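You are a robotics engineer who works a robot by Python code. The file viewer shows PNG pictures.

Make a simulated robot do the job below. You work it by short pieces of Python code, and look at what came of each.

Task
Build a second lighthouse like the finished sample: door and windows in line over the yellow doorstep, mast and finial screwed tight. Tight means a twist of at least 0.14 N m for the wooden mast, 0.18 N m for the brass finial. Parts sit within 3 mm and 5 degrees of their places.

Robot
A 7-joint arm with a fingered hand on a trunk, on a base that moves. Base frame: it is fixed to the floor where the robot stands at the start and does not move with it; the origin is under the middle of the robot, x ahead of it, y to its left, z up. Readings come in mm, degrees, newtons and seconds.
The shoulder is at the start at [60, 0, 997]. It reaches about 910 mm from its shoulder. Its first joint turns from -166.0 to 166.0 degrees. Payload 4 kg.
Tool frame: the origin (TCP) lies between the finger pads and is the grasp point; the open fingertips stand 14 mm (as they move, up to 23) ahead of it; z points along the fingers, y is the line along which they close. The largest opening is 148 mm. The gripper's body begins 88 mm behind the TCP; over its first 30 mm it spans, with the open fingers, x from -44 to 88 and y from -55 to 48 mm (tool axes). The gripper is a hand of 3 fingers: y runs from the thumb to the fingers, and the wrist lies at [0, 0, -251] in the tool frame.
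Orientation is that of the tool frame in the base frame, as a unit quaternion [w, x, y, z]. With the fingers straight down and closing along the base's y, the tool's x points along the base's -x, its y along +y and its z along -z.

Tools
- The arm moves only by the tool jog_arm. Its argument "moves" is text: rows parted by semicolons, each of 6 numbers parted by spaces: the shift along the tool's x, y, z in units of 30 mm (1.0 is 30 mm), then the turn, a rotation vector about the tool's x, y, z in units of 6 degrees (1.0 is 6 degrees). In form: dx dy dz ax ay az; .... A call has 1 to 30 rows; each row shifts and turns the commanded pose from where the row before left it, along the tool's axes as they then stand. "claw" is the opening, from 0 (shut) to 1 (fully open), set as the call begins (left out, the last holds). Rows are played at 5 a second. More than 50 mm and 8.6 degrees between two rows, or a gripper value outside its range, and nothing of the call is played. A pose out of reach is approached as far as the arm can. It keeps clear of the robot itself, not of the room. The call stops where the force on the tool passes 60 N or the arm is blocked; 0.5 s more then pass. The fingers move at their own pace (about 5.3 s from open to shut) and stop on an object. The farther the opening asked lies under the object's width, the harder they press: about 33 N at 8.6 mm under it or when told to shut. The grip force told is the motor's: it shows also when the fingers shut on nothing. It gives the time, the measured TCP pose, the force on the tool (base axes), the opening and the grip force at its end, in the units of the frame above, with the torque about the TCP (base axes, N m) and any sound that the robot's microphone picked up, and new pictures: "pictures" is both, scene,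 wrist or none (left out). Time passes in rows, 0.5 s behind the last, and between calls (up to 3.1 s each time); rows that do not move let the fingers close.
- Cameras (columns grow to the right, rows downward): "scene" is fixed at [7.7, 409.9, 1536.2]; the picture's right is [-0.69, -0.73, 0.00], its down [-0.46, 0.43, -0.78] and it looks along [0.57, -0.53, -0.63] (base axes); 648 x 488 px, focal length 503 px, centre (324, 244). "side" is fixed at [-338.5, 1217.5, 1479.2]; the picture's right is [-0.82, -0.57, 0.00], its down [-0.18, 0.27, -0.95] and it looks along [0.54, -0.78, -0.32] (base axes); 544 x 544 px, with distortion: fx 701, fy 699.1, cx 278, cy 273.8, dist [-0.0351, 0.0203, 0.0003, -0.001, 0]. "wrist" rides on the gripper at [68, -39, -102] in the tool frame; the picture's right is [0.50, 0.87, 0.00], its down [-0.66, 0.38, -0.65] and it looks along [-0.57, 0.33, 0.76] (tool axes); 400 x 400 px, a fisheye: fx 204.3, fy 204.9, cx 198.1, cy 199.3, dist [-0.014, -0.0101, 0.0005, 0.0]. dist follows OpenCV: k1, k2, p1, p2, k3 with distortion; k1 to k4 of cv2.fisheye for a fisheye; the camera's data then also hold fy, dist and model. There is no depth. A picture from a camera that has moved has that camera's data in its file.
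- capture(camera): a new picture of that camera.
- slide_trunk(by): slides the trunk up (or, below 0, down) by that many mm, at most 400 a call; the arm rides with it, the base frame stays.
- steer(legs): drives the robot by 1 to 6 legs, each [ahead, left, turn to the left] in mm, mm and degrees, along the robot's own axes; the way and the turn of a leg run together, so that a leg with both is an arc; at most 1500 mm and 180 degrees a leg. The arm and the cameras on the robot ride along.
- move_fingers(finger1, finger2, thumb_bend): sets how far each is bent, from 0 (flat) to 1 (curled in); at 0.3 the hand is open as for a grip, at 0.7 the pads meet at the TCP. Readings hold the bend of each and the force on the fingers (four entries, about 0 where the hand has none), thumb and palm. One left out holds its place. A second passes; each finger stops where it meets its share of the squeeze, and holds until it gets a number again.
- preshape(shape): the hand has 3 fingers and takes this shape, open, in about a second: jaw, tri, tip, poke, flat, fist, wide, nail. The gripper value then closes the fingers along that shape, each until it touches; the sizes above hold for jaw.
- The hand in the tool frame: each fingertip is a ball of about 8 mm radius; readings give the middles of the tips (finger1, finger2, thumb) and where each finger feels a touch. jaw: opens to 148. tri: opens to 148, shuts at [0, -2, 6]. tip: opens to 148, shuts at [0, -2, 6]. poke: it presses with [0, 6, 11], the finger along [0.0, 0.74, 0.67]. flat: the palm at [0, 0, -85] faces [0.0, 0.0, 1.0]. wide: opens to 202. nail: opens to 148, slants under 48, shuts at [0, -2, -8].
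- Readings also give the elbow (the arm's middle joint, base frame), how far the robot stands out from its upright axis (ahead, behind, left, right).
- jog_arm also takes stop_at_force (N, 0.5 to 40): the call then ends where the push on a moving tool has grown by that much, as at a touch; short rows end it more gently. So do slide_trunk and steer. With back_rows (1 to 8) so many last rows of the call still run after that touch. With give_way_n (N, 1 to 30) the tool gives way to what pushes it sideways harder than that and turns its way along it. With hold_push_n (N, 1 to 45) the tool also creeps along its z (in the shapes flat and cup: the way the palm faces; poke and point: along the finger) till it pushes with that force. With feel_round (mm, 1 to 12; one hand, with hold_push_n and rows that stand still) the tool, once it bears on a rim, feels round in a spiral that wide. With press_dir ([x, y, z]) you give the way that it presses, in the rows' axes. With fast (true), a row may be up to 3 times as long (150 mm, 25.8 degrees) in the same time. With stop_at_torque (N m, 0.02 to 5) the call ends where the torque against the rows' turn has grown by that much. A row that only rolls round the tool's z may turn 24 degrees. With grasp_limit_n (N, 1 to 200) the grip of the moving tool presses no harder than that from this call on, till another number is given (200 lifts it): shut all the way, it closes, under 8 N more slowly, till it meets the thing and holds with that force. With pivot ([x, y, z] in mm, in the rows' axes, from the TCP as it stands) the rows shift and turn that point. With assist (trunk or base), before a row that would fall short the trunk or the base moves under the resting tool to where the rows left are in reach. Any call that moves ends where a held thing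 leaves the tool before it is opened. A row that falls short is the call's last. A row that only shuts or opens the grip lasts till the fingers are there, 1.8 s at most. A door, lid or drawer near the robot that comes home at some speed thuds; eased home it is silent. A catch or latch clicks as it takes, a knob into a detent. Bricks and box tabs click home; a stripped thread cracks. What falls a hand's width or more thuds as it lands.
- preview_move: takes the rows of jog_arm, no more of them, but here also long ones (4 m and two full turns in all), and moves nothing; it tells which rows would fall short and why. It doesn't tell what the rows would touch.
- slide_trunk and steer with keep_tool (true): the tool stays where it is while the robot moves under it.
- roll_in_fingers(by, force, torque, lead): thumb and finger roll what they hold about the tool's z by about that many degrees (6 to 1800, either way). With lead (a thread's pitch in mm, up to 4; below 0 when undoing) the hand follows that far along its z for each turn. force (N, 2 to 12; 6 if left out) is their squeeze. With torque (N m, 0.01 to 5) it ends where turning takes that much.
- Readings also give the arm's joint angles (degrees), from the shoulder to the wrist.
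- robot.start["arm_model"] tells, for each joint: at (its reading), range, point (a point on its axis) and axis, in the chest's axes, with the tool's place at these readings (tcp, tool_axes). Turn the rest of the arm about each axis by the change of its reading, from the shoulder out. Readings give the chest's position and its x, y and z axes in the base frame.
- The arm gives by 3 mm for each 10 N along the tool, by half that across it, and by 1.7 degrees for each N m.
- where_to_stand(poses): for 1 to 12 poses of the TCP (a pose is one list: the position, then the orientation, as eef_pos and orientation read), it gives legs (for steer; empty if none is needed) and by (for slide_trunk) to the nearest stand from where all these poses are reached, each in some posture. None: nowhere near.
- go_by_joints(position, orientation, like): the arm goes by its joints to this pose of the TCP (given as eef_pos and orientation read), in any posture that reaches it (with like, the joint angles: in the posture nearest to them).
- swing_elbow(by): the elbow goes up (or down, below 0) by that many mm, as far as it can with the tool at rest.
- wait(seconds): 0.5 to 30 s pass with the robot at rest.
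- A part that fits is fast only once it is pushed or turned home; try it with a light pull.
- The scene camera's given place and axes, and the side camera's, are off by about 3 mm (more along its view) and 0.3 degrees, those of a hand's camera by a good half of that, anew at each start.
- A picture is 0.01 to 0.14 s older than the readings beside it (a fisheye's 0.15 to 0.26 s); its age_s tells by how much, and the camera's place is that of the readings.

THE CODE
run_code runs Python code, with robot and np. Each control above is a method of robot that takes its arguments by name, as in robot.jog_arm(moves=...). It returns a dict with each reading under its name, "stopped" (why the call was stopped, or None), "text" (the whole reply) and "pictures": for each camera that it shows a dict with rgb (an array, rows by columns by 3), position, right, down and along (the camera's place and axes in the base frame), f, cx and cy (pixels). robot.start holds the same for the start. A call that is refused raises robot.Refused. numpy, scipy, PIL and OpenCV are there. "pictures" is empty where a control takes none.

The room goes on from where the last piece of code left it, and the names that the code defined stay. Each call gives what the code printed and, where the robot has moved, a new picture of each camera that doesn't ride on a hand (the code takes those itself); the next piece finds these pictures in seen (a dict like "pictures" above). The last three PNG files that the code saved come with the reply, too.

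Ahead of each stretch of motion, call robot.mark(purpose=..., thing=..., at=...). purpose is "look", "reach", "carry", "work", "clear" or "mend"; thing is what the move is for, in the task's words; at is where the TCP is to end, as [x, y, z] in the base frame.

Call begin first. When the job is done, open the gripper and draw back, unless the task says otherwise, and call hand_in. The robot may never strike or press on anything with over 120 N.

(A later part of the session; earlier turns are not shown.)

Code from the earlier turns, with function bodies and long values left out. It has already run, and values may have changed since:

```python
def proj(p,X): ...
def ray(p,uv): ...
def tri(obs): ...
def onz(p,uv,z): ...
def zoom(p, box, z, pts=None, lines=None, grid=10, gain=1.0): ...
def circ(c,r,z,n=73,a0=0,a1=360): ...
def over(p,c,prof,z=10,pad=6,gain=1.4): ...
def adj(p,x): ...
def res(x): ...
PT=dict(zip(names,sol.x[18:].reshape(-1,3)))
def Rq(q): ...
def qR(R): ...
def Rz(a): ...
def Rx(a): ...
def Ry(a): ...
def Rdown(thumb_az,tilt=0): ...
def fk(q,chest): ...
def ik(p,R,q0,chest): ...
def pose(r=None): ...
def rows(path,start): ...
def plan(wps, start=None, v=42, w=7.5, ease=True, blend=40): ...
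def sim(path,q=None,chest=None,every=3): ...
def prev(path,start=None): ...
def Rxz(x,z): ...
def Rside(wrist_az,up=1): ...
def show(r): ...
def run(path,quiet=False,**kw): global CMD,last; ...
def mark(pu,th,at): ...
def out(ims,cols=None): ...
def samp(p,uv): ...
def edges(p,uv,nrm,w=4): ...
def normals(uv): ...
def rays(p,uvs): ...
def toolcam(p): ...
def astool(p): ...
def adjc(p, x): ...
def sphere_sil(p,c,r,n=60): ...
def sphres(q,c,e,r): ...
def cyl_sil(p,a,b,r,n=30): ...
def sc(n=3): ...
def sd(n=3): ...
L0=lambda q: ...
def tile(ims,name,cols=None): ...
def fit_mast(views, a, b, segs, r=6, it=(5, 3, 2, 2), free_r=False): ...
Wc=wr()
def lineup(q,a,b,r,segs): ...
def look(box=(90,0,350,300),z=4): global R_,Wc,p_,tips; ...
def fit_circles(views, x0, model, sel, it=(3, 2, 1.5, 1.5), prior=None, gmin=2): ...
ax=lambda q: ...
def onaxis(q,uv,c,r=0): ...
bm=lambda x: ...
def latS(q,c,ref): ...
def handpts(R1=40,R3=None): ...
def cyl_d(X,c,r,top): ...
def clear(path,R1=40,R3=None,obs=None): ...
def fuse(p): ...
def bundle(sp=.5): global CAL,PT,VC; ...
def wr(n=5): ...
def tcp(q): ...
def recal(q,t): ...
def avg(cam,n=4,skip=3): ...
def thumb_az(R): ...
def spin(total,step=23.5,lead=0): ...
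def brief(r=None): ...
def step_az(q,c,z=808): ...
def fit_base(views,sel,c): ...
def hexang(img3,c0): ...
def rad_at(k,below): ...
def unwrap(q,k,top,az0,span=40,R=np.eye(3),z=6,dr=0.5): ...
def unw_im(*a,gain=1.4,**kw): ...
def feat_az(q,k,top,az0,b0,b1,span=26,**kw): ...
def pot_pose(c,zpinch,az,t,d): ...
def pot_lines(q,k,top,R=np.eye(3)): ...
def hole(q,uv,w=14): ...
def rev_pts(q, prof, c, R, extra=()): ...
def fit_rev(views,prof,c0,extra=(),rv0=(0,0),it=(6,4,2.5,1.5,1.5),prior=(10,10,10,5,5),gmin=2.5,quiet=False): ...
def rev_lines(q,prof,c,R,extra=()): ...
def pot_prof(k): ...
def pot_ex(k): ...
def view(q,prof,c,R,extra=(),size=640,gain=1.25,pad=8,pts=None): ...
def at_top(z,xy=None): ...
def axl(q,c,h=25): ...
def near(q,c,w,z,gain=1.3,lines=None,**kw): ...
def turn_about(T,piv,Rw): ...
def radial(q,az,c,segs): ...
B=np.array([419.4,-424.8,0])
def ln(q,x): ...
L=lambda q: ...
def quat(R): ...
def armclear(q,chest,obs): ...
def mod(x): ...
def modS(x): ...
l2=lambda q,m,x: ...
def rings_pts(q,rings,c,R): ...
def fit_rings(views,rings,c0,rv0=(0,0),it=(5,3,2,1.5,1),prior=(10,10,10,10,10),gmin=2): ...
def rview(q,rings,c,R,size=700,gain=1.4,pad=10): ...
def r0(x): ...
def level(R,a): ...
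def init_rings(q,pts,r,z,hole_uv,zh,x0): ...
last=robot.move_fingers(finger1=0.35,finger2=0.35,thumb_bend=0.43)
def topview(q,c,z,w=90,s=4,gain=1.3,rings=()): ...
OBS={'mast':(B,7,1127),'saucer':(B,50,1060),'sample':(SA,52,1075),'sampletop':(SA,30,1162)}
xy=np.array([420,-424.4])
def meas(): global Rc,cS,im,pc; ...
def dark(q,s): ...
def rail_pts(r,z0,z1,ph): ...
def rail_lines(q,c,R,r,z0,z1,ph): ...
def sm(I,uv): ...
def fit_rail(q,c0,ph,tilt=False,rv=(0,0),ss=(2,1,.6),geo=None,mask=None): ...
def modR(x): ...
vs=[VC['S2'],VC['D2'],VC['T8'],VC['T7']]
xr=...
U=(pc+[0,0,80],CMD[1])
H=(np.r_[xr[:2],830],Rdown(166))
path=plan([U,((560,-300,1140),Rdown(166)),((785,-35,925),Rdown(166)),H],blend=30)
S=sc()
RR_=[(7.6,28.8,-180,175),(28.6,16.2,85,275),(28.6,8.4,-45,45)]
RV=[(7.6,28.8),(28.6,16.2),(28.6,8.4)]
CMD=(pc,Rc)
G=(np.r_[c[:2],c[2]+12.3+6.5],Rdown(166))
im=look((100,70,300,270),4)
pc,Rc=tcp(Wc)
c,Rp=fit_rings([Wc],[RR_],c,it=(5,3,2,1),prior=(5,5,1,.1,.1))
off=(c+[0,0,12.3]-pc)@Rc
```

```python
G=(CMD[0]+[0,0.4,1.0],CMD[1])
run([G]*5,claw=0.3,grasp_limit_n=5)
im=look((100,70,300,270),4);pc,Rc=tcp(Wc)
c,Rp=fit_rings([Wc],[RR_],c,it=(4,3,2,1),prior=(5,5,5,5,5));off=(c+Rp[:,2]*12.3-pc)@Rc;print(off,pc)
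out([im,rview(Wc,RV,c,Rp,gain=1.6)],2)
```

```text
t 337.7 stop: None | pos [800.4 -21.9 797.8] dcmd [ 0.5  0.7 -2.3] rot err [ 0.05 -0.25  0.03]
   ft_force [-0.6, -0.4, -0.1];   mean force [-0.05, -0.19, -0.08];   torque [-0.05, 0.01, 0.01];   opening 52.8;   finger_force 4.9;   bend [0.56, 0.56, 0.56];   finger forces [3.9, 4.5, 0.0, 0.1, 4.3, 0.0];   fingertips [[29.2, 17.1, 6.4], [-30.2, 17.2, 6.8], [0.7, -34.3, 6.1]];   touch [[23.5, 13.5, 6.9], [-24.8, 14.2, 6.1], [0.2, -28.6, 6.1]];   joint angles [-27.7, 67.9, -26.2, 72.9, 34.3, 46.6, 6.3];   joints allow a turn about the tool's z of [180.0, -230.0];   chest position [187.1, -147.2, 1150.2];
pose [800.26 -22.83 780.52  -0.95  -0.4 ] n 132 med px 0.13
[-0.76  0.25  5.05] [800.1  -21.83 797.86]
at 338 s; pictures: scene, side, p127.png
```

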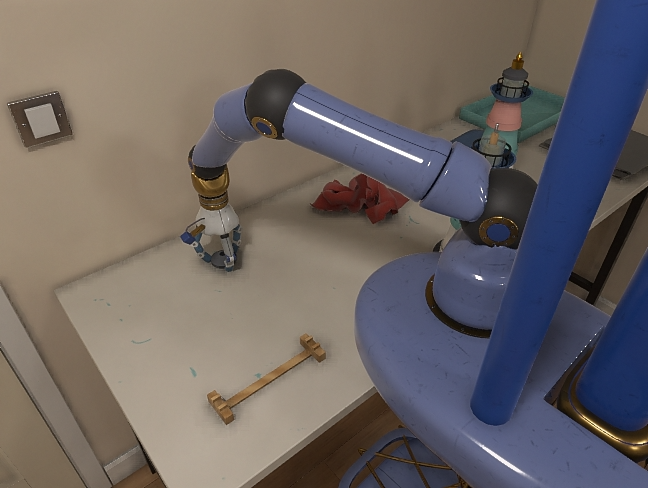

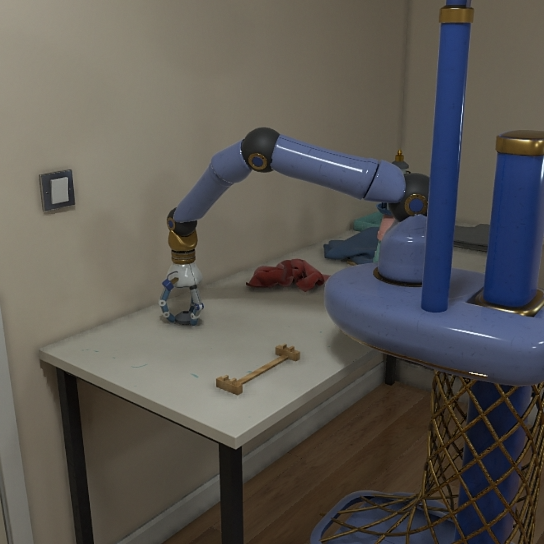

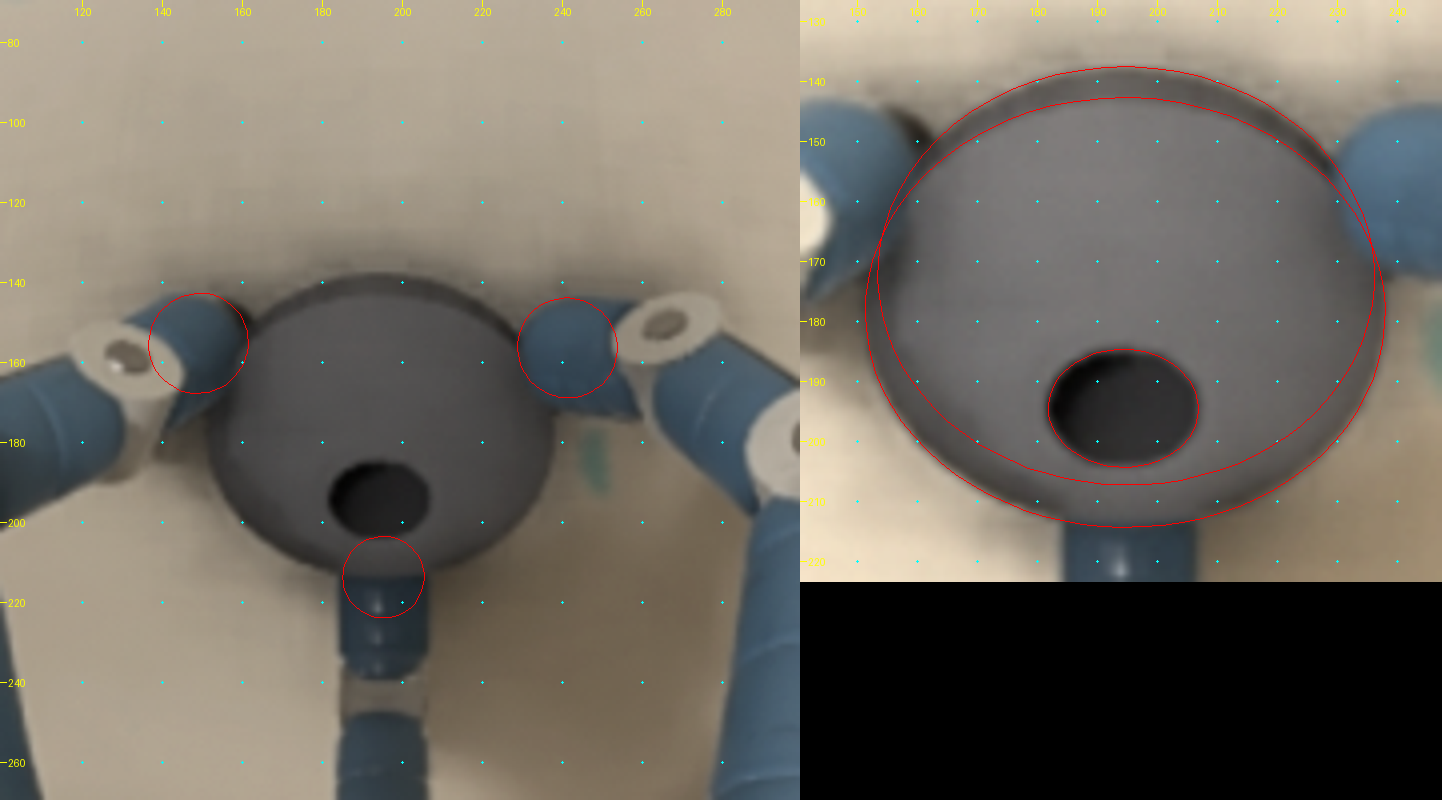

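```python
ct=np.array([-0.4,0.2,17.7])
for uv in ((40,262),(62,210),(20,225)): print(onz(VC['T15'],uv,0).round())
TOW=[(B,4,1127),(B,12,1116),(B,29,1104),(B,37,1080),(B,50,1060),(B,50,915)]
F0=PT['fintip']
for bx,by in((187,-147),(60,-300),(0,-350),(0,-450),(40,-450),(-20,-400),(20,-520)):
  for azf in (235,300):
    ch2=np.array([bx,by,1150.]);q=np.array(last['joint angles'],float);st=(pc+[bx-187,by+147,130],Rc)
    P1=plan([((420,-425,1180),Rdown(166)),((420,-425,1105),Rdown(166)),((420,-425,1170),Rdown(166)),((462,-575,1160),Rdown(azf)),((F0[0],F0[1],797),Rdown(azf))],start=st)
    cl=[];qs=[]
    for p,R in P1:
        q,e=ik(p,R,q,ch2);cl.append(min(armclear(q,ch2,TOW).values()));qs.append(q)
    print(bx,by,azf,'min',min(cl),'sample',armclear(q,ch2,[OBS['sample'],OBS['sampletop']]),q.round(),fk(q,ch2)[2][3].round(),'platform gap',round(np.hypot(420-bx-60,-425-by)-195-50))
```

```text
[-2522. -2636.     0.]
[-1085. -1466.     0.]
[-2155. -1695.     0.]
187 -147 235 min 25 sample {'up': 333, 'fore': 77} [ -81.  -69. -130.  100.  -71.   50.  -69.] [ 224. -470. 1248.] platform gap 82
187 -147 300 min 24 sample {'up': 344, 'fore': 77} [ -76.  -75. -122.  100.  -78.   57. -132.] [ 200. -475. 1219.] platform gap 82
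60 -300 235 min 19 sample {'up': 300, 'fore': 77} [  20.   53.  -22.  109.   43.   27. -128.] [ 389. -411. 1324.] platform gap 80
60 -300 300 min 31 sample {'up': 287, 'fore': 77} [  32.   51.   -8.  109.   16.   22. -172.] [ 359. -453. 1335.] platform gap 80
0 -350 235 min 21 sample {'up': 306, 'fore': 77} [  12.   55.  -20.  103.   36.   29. -112.] [ 345. -426. 1317.] platform gap 123
0 -350 300 min 28 sample {'up': 299, 'fore': 77} [  17.   53.  -14.  103.   26.   26. -169.] [ 336. -445. 1322.] platform gap 123
0 -450 235 min 32 sample {'up': 286, 'fore': 77} [   1.   51.  -18.  112.   39.   23. -104.] [ 344. -465. 1334.] platform gap 116
0 -450 300 min 34 sample {'up': 280, 'fore': 77} [   4.   50.  -14.  112.   31.   21. -163.] [ 341. -479. 1337.] platform gap 116
40 -450 235 min 34 sample {'up': 274, 'fore': 77} [   2.   49.  -18.  120.   48.   19. -115.] [ 375. -469. 1346.] platform gap 76
40 -450 300 min 36 sample {'up': 267, 'fore': 77} [   6.   48.  -14.  120.   38.   16. -172.] [ 371. -486. 1350.] platform gap 76
-20 -400 235 min 27 sample {'up': 301, 'fore': 77} [   6.   54.  -19.  104.   35.   28. -104.] [ 330. -444. 1320.] platform gap 136
-20 -400 300 min 30 sample {'up': 294, 'fore': 77} [  11.   53.  -13.  104.   25.   26. -162.] [ 324. -463. 1324.] platform gap 136
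20 -520 235 min 37 sample {'up': 268, 'fore': 77} [  -7.   49.  -16.  119.   42.   18. -100.] [ 355. -495. 1347.] platform gap 108
20 -520 300 min 38 sample {'up': 264, 'fore': 77} [  -5.   48.  -14.  119.   38.   17. -161.] [ 354. -503. 1348.] platform gap 108
at 338 s; pictures: none, as the robot has not moved
```

```python
CMD=(pc,Rc);Rh=Rdown(200)
path=plan([(pc+[-4,-2,70],Rc),((715,-85,1190),Rh)],v=40);sim(path,every=20)
mark('carry','grey roof',at_top(1087,xy)[0])
run(path,quiet=True);print(last['stopped'],last['finger forces'],last['opening'])
assert last['finger_force']>3
last=robot.steer(legs=[[-205,-283,0]]);print(last['text']);CMD=pose()
im=look((0,0,400,400),2);pc,Rc=tcp(Wc);S=sc();D=sd();VC['T21']=Wc
c,Rp=fit_rings([Wc],[RR_],pc+Rc@ct,it=(4,3,2,1),prior=(5,5,5,5,5));print((c-pc)@Rc)
out([im,near(Wc,B+[0,0,1080],55,7),near(S,B+[0,0,960],100,4)],3)
```

```text
0 [799. -22. 810.] [-28.  66. -27.  74.  34.  48.   7.] 0.0 elbow [ 538.   -9. 1256.]
12 [ 715.  -85. 1190.] [-31.  22. -33.  80.  12.  82. -21.] 0.0 elbow [ 390.  -84. 1451.]
None [4.1, 4.3, 0.1, 0.0, 4.2, 0.0] 52.4
time_s: 343.7
eef_pos: [514.2, -372.3, 1190.3]
orientation: [-0.003, 0.574, 0.819, -0.001]
ft_force: [0.0, 0.0, 0.1]
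torque: [0.0, -0.02, -0.01]
opening: 53.4
finger_force: 5.1
shape: tip
bend: [0.56, 0.56, 0.56]
finger forces: [4.0, 4.6, 0.0, 0.0, 4.6, 0.0]
fingertips: [[29.2, 17.1, 6.4], [-30.2, 17.2, 6.8], [0.7, -34.3, 6.1]]
touch: [[25.1, 13.7, 6.5], [-25.9, 13.7, 6.7], [-0.6, -27.9, 6.6]]
joint angles: [-30.6, 22.5, -33.0, 78.5, 12.3, 82.8, -22.3]
elbow: [191.6, -368.4, 1448.8]
trunk travel left (down, up): [-584.0, 6.0]
robot x, y, heading: [-13.6, -428.7, -0.3]
stands out: [591.0, 319.0, 320.0, 319.0]
chest position: [-14.9, -429.8, 1148.6]
chest axes: [[1.0, -0.0051, -0.0001], [0.0051, 1.0, 0.0001], [0.0001, -0.0001, 1.0]]
pose [ 514.86 -373.48 1173.22   -0.56   -0.06] n 129 med px 0.12
[-1.04  0.19 17.42]
at 344 s; pictures: scene, side, p128.png
```

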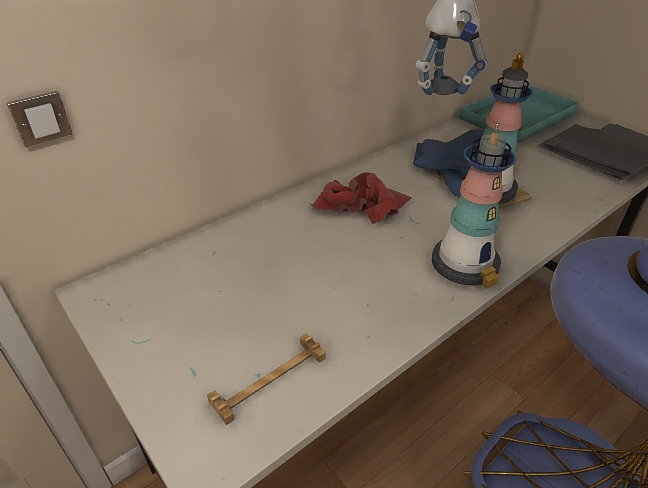

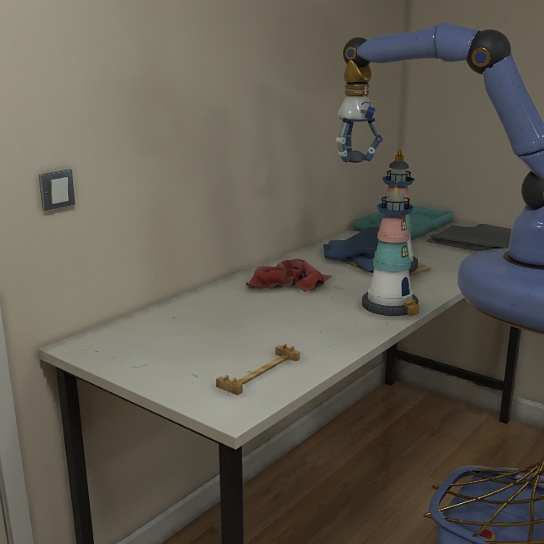

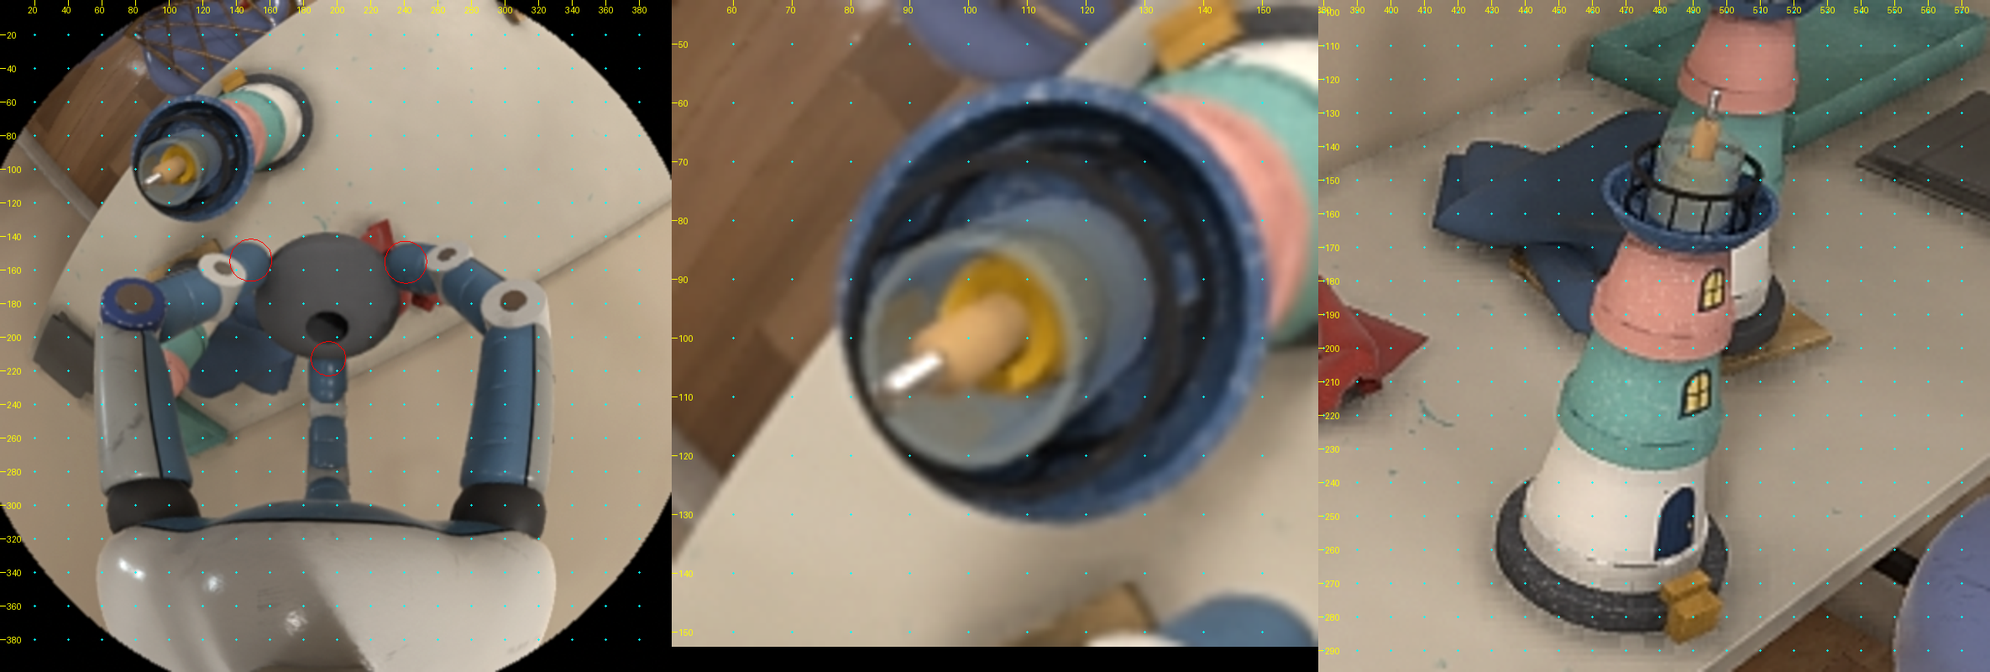

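```python
VC['S3']=S;VC['D3']=D
cS,_=fit_rings([Wc],[[(49.8,15.3,-180,175)]],[420.7,-424,1044.3],it=(4,3,2,1),prior=(10,10,1.5,.1,.1))
print(tri([(Wc,(86.3,108.7)),(S,(497,123.4))]))
ct=np.array([-0.6,0.2,17.6]);CMD=(pc,Rc);Rh=Rdown(225)
H2=at_top(1137,(cS+[420,-424.5,0])/2)
path=plan([(H2[0]+[22,12,30],Rh),H2],v=30)
run(path+[H2,H2],quiet=True)
d=meas();S=sc();D=sd()
c,Rp=fit_rings([Wc],[RR_],pc+Rc@ct,it=(3,2,1),prior=(5,5,5,5,5));print((c-pc)@Rc)
cg,_=fit_rings([Wc],[[(22.5,46,-70,70),(22.5,0,-50,50)]],[cS[0],cS[1],1049.3],it=(2,1),prior=(5,5,1,.1,.1),gmin=1.2)
ax=lambda q:[proj(q,np.array([c+[0,0,30],c-[0,0,40]]))]
out([im,near(S,c,28,12,lines=ax(S)),near(D,c,24,14,lines=ax(D))],3)
```

```text
pose [ 419.39 -425.97 1044.26    0.03    0.02] n 72 med px 0.11
(array([ 418.47, -423.29, 1127.38]), [array([ 0.2, -0. ]), array([ 0.1, -0.1])])
pose [ 419.85 -424.48 1044.61   -0.      0.  ] n 37 med px 0.12
saucer - part [ -0.89  -1.05 -94.63] [-0.4, 0.5, 0.4]
pose [ 421.06 -423.46 1139.52   -0.03   -0.63] n 130 med px 0.12
[-0.84  0.41 17.32]
pose [ 418.75 -424.8  1049.24   -0.03   -0.03] n 50 med px 0.15
at 346 s; pictures: scene, side, p129.png
```

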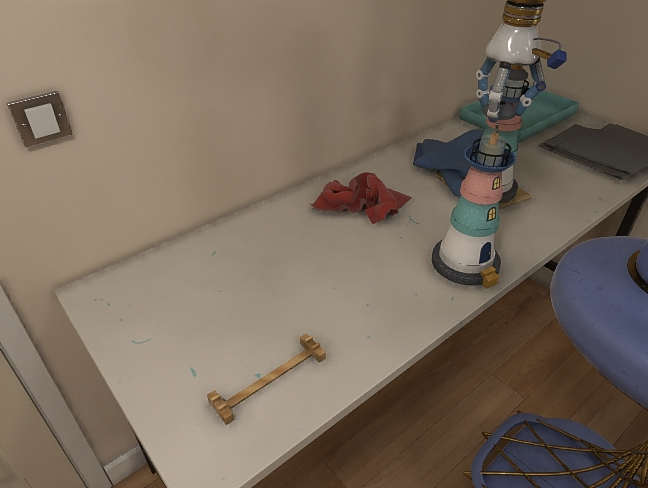

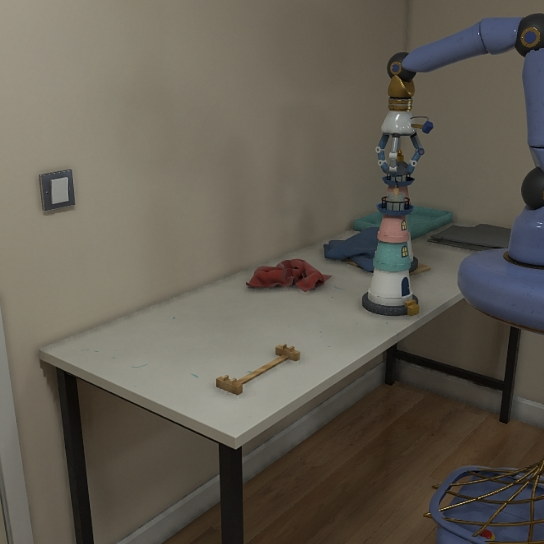

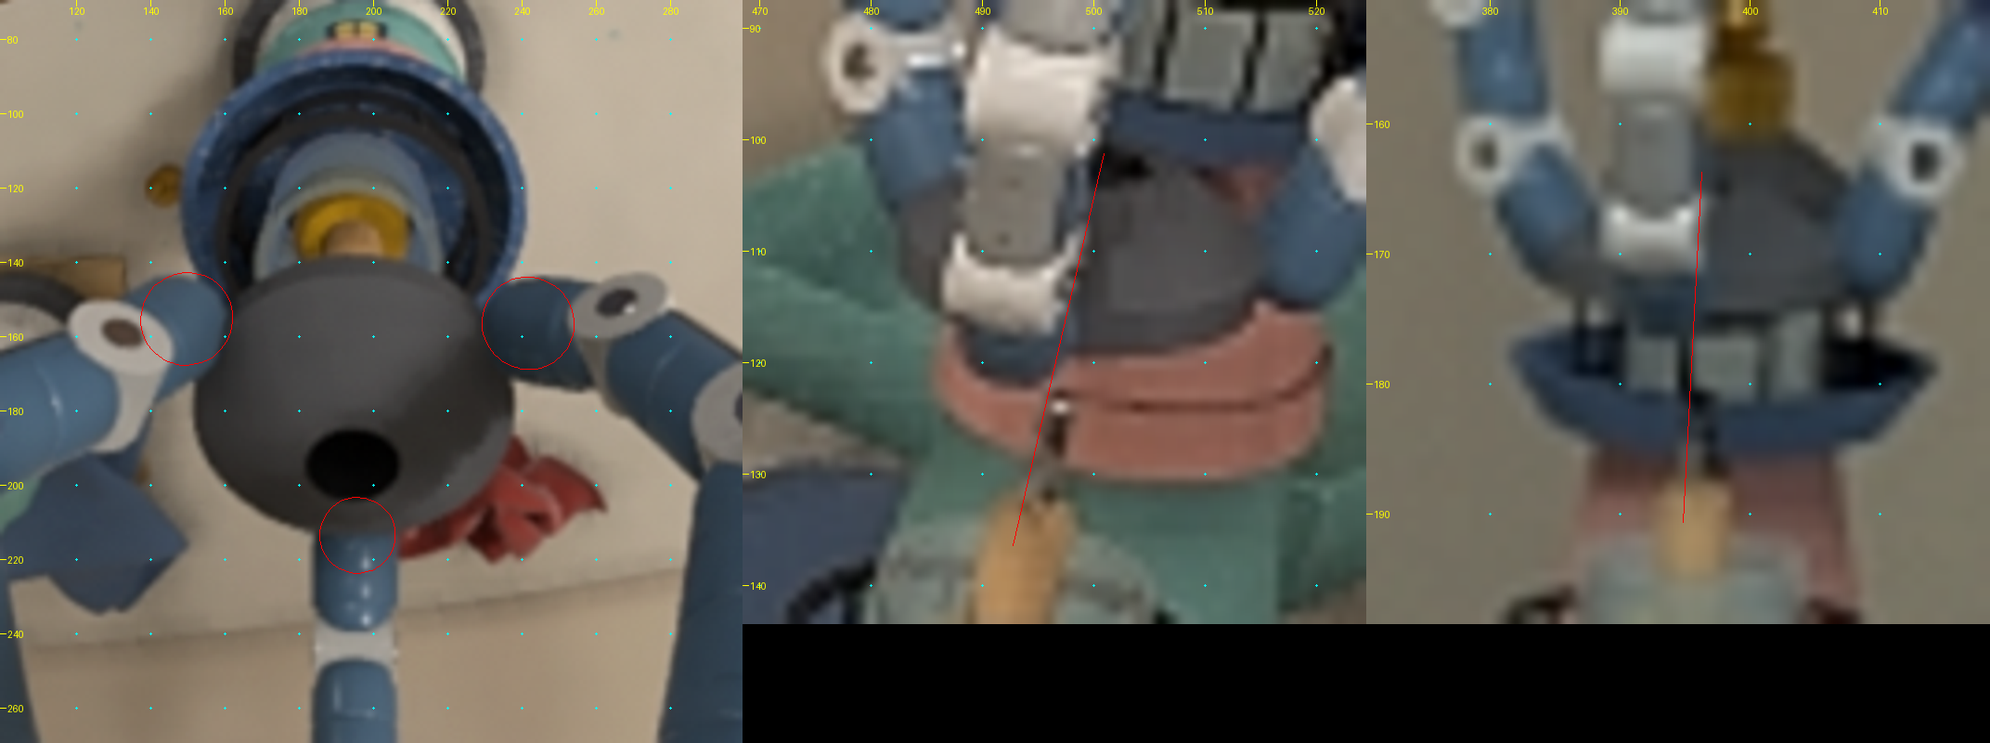

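```python
p,R=CMD;p=p+[-1.9,-1.3,0]
run([(p+[0,0,-z],R) for z in (4,11,19,25,27,27)],quiet=True)
d=meas()
p,R=CMD;dd=d[:2]+[-0.6,-0.2]
assert np.hypot(*dd)<3
p=p+np.r_[dd*(np.hypot(*dd)>.6),0]
run([(p+[0,0,-z],R) for z in (2,4.5,7,10,13,15.5,18,20,22,23.5,25,26.2,27.4)],stop_at_force=3)
d=meas();S=sc();D=sd()
c,Rp=fit_rings([Wc],[RR_],pc+Rc@ct,it=(3,2,1),prior=(5,5,5,5,5));print((c-pc)@Rc)
out([im,near(S,c,36,10),near(D,c,30,12)],3)
```

```text
pose [ 420.05 -425.52 1043.03   -0.01    0.  ] n 37 med px 0.11
saucer - part [  1.12   0.14 -66.77] [0.3, -0.8, -0.7]
t 350.3 stop: stopped in row 13: the force on the tool changed by as much as was asked; the commanded pose now lies on the row's line, as far along as the tool got | pos [ 417.5 -425.4 1103.1] dcmd [0.3 0.9 2.9] rot err [0.15 0.06 0.18]
   ft_force [0.4, 0.2, -0.3];   torque [0.04, -0.01, 0.01];   opening 52.6;   finger_force 5.0;   bend [0.56, 0.56, 0.56];   finger forces [4.0, 5.1, 0.1, 0.0, 4.1, 0.0];   fingertips [[29.2, 17.1, 6.4], [-30.2, 17.2, 6.8], [0.7, -34.3, 6.1]];   touch [[23.6, 15.8, 5.5], [-24.6, 14.0, 5.5], [-0.4, -28.2, 5.9]];   joint angles [-29.0, 7.0, -30.3, 113.1, 4.2, 60.9, -48.6];   joints allow a turn about the tool's z of [280.0, -120.0];   chest position [-14.0, -429.8, 1149.2];   stopped in row 13 the force on the tool changed by as much as was asked; the commanded pose now lies on the row's line, as far along as the tool got;
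pose [ 420.07 -424.9  1044.67   -0.      0.  ] n 36 med px 0.11
saucer - part [  1.93   0.55 -41.17] [0.4, 0.2, -0.3]
pose [ 418.35 -425.26 1086.1    -0.41   -0.84] n 115 med px 0.11
[-0.62  0.48 17.34]
at 350 s; pictures: scene, side, p130.png
```

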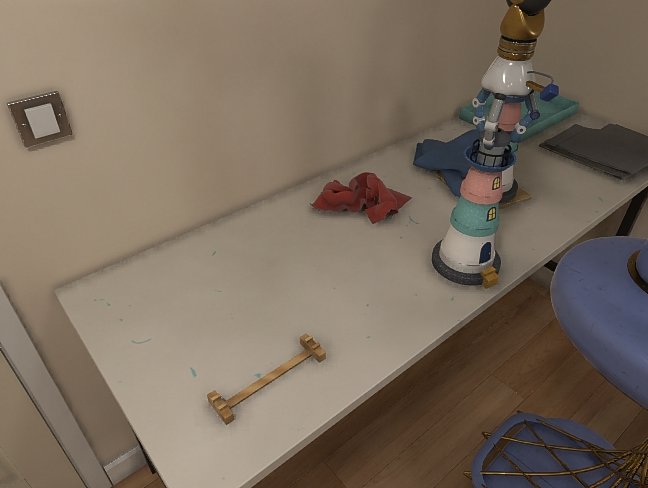

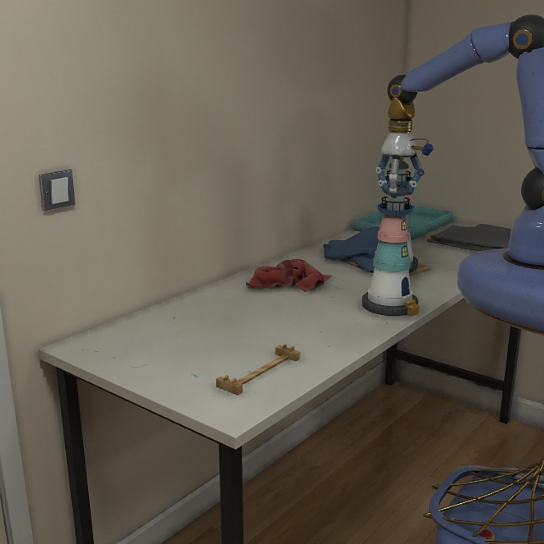

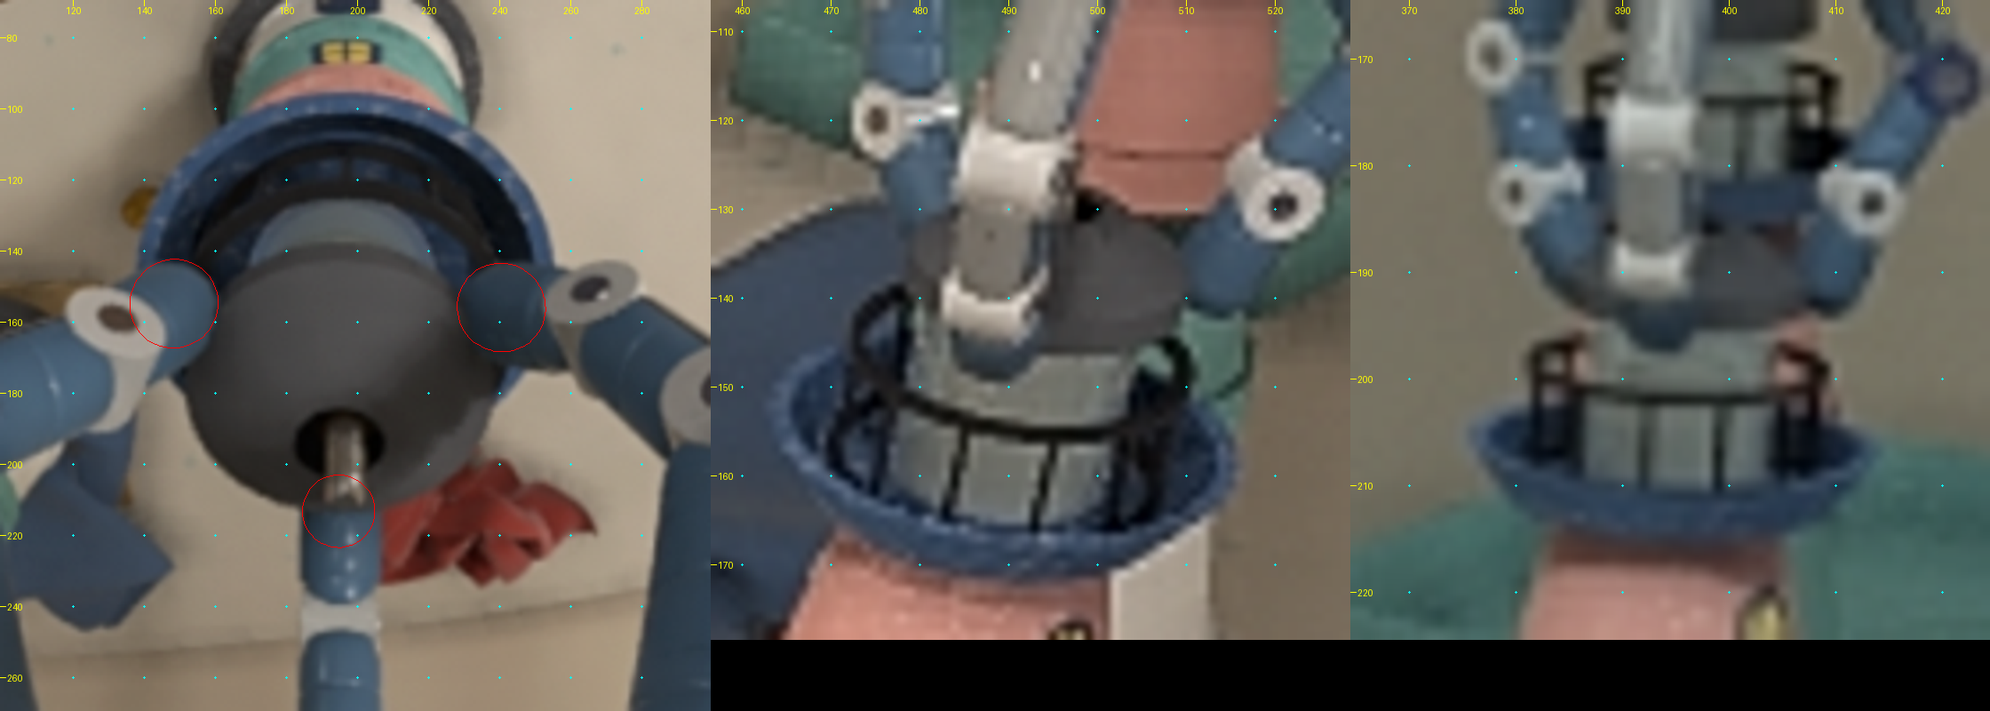

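```python
mark('clear','grey roof',pc+[0,0,55])
run([CMD],claw=0.45,quiet=True);print(last['opening'],last['finger forces'])
d=meas();VC['T22']=Wc
CR,Rp=fit_rings([Wc],[RR_],c,it=(3,2,1),prior=(5,5,5,5,5))
vs=[VC[n] for n in ('T17','T4','T1','D','S','T14','T10','T22')]
out([near(q,F0-[0,0,22],16,14,gain=1.9) for q in vs],4)
out(im)
```

```text
65.7 [0.0, 0.0, 0.1, 0.0, 0.0, 0.1]
pose [ 419.43 -424.94 1045.4    -0.      0.01] n 32 med px 0.08
saucer - part [  2.65   1.3  -40.7 ] [-1.0, 0.5, 0.3]
pose [ 417.77 -425.2  1086.55   -0.1    -0.83] n 117 med px 0.13
at 352 s; pictures: scene, side, p131.png, p132.png
```

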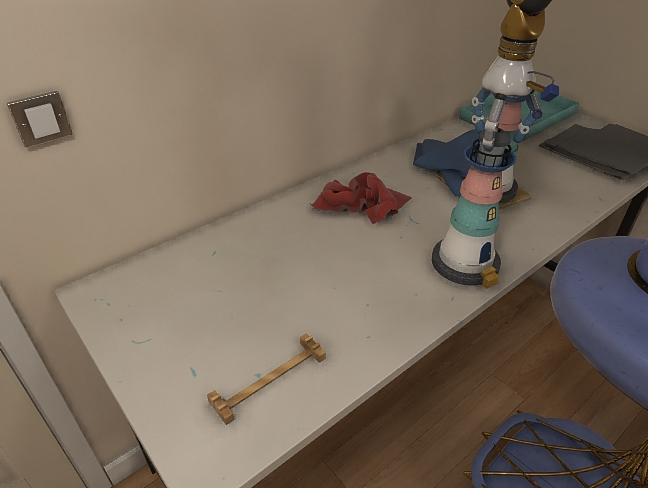

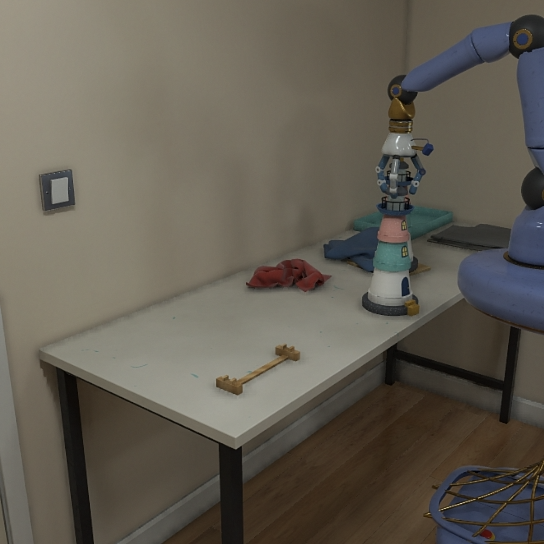

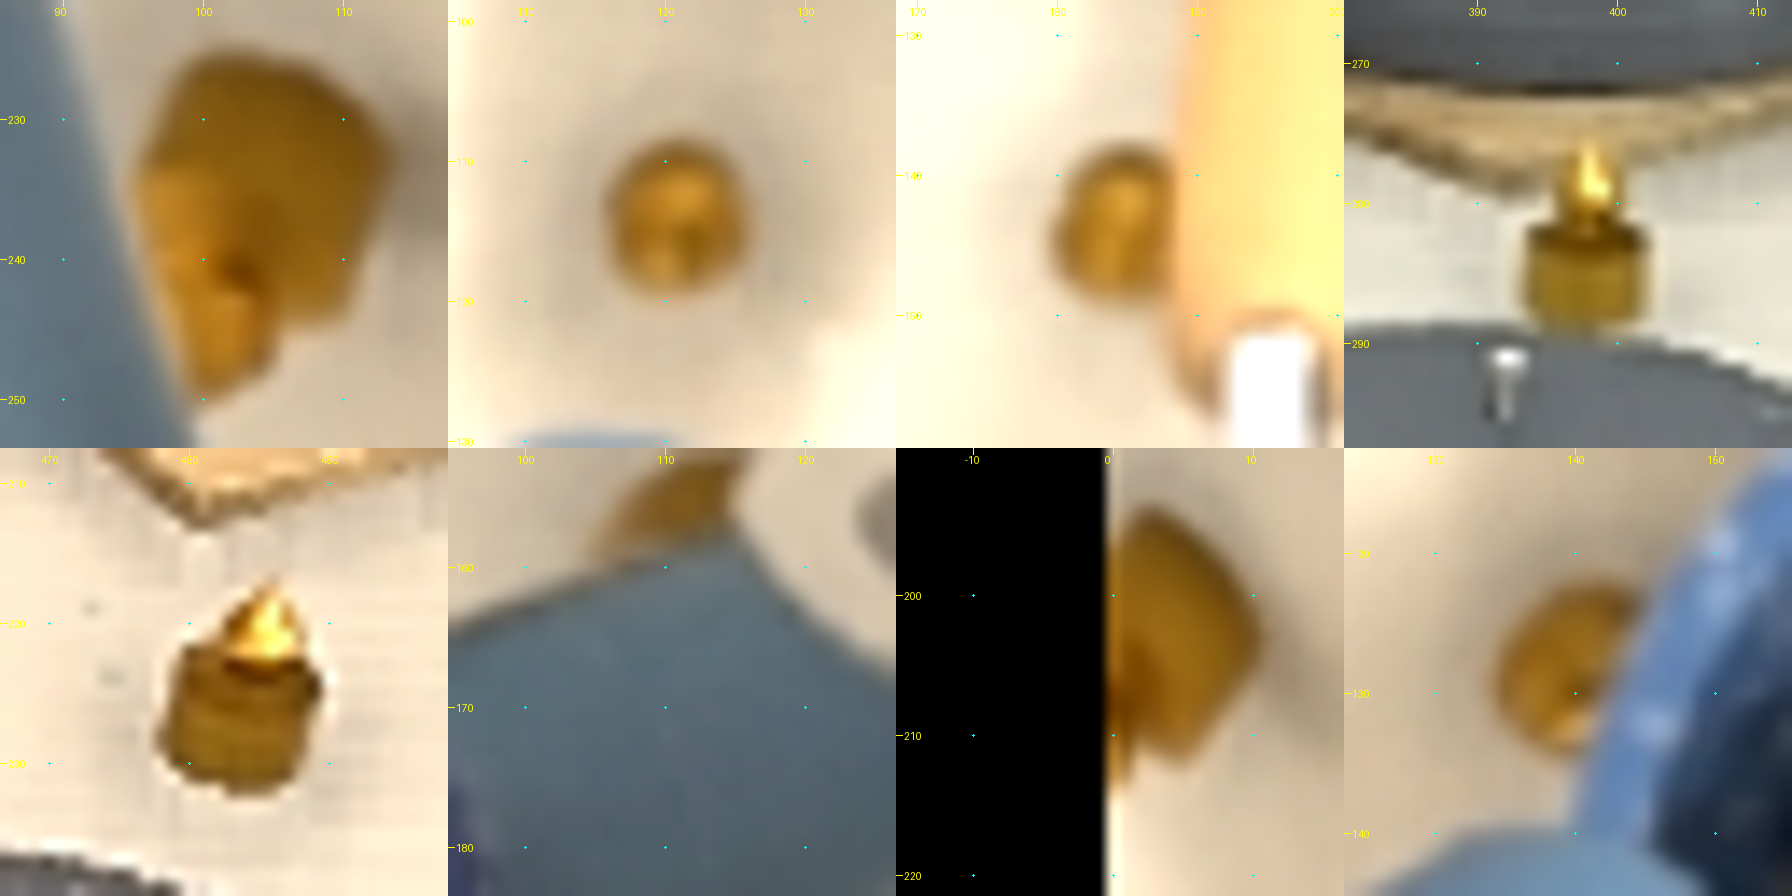

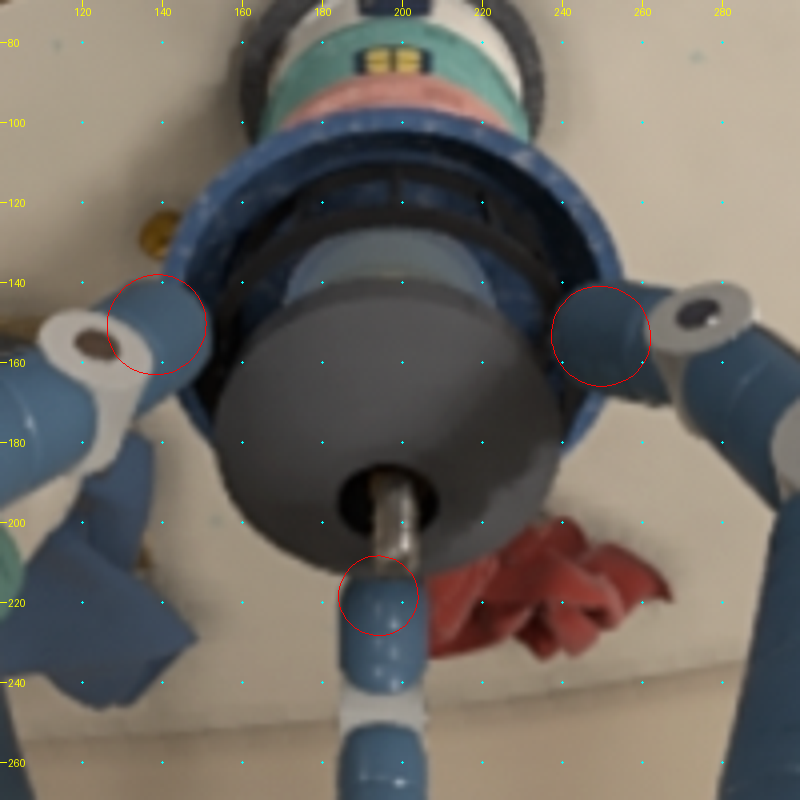

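```python
OBS['roof']=(B,29,1104);OBS['teal']=(B,50,915);OBS['white']=(B,60,825)
CMD=(pc,CMD[1])
U=(pc+[0,0,60],Rdown(232));H=(np.r_[F0[:2]+[0.5,-2],852],Rdown(295))
path=plan([U,((466,-585,1155),Rdown(258)),((465,-578,1000),Rdown(280)),H],blend=30)
print(len(path));clear(path,41)
q=np.array(last['joint angles']);ch=np.array(last['chest position']);cl=[]
for p,R in path+[(np.r_[F0[:2],797],H[1])]:
    q,e=ik(p,R,q,ch);cl.append(min(armclear(q,ch,TOW).values()))
print(cl,q.round())
assert min(cl)>25
mark('reach','brass finial',np.r_[F0[:2],797])
run(path+[H,H])
im=look((0,0,400,400),2);pc,Rc=tcp(Wc);S=sc();D=sd();VC['T23']=Wc
out([im,near(Wc,F0-[0,0,22],26,15,gain=1.7)],2)
```

```text
15
mast min clearance 22 at row 0; saucer min clearance 42 at row 0; sample min clearance 56 at row 9; sampletop min clearance 78 at row 9; glass min clearance 13 at row 0; roof min clearance 3 at row 0; teal min clearance 61 at row 14; white min clearance 62 at row 14; 
[189, 215, 234, 238, 247, 258, 249, 218, 186, 156, 125, 97, 74, 61, 56, 34] [  10.   51.  -10.  108.   20.   23. -149.]
t 355.0 stop: None | pos [ 462.6 -567.1  849.2] dcmd [ 0.5  0.4 -2.8] rot err [ 0.06  0.25 -0.29]
   ft_force [-0.8, 0.2, 0.1];   mean force [0.03, 0.11, -0.16];   torque [-0.01, -0.01, -0.04];   opening 66.0;   finger_force 0.0;   bend [0.52, 0.52, 0.52];   finger forces [0.0, 0.1, 0.0, 0.0, 0.0, 0.0];   fingertips [[34.1, 21.0, 5.5], [-35.0, 20.9, 5.4], [0.6, -41.2, 5.7]];   joint angles [5.9, 44.2, -15.0, 109.0, 21.2, 29.7, -150.4];   joints allow a turn about the tool's z of [360.0, -90.0];   chest position [-14.1, -429.9, 1148.8];
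at 355 s; pictures: scene, side, p133.png
```

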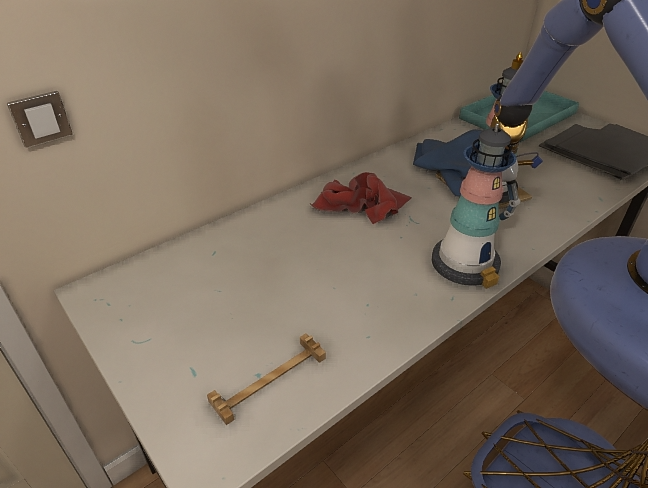

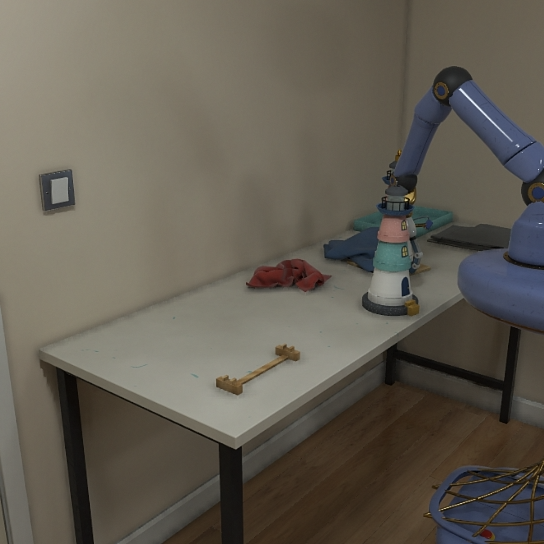

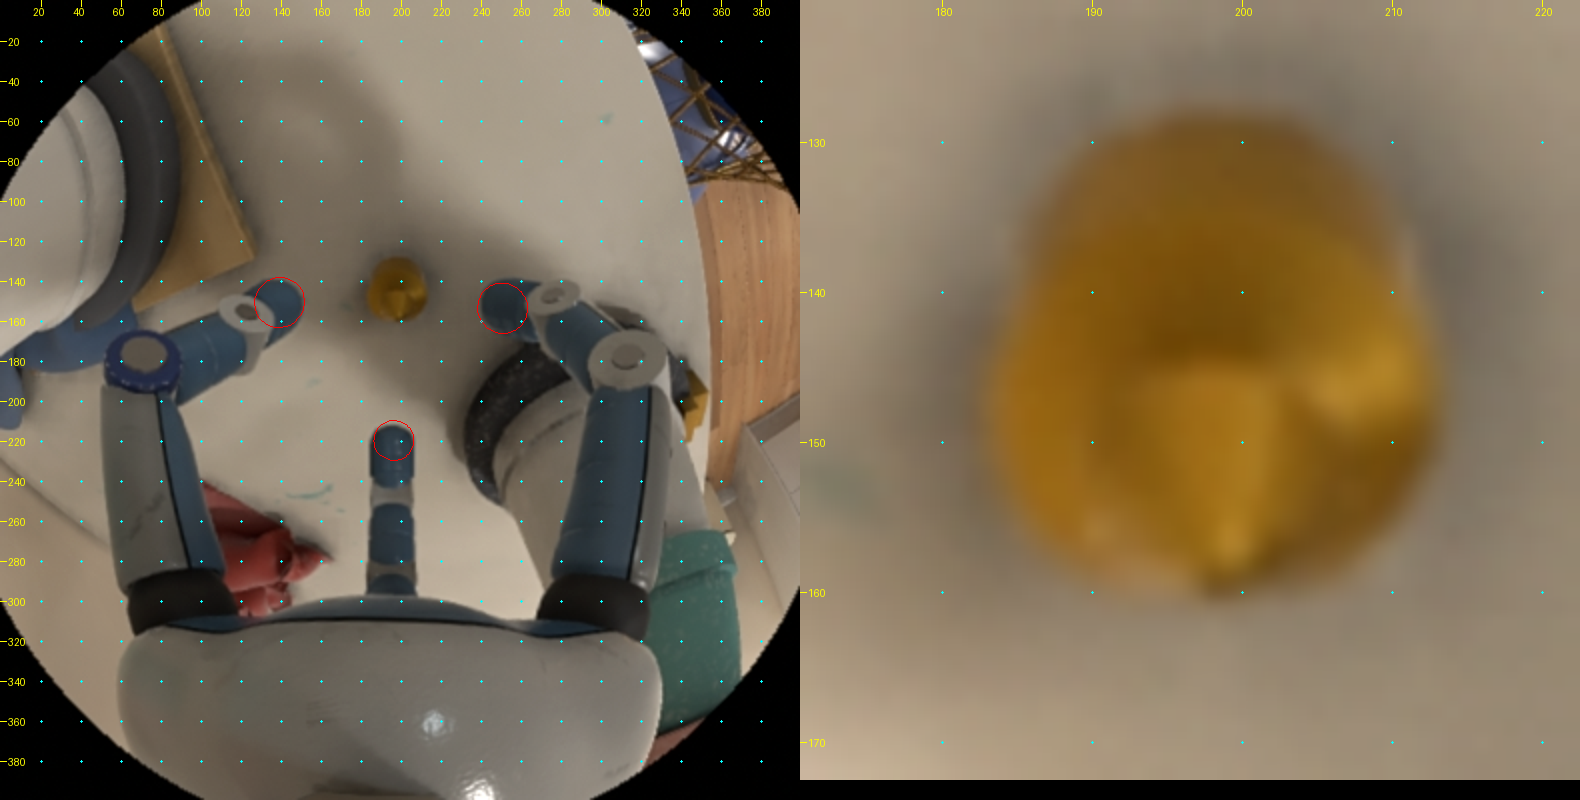

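```python
def modF(x): return [(np.array([x[0],x[1],780.3]),x[2]),(np.array([x[0],x[1],780.3+x[3]]),x[2])]
vs=[Wc,VC['T17'],VC['S']]
xf=fit_circles(vs,[461,-566,12.8,18],modF,[[(0,-70,70),(1,80,160),(1,200,280)],[(0,-70,70)],[(0,-70,70)]],it=(3,2,1.5,1),prior=[5,5,1,2])
FR=[(xf[2],0,-70,70),(xf[2],xf[3],75,150),(xf[2],xf[3],210,285)];FV=[(xf[2],0),(xf[2],xf[3]),(.5,38)]
c,_=fit_rings([Wc],[FR],np.r_[xf[:2],780.3],it=(2,1),prior=(5,5,.7,.1,.1))
ims=[near(q,F0-[0,0,22],22,11,gain=1.7,lines=l2(q,modF,xf)) for q in vs]
CMD=(pc,Rc);G=(np.r_[c[:2],797.2],Rdown(295))
run(plan([G],v=14)+[G],quiet=True,claw=0.27)
im=look((100,70,300,270),4);pc,Rc=tcp(Wc)
c,_=fit_rings([Wc],[FR],c,it=(4,3,2,1),prior=(5,5,.7,.1,.1));off=(c-pc)@Rc;print(off,pc,last['ft_force'],last['opening'])
out(ims+[im,rview(Wc,FV,c,np.eye(3),gain=1.7)],3)
```

```text
fit [ 460.93 -566.37   11.12   23.62] med res px 0.15
pose [ 460.88 -566.36  780.51    0.01    0.01] n 55 med px 0.22
pose [ 460.21 -567.02  779.8     0.     -0.01] n 38 med px 0.25
[ 1.08  1.37 19.2 ] [ 461.73 -567.69  799.01] [-0.3, 0.7, 0.1] 39.8
at 357 s; pictures: scene, side, p134.png
```

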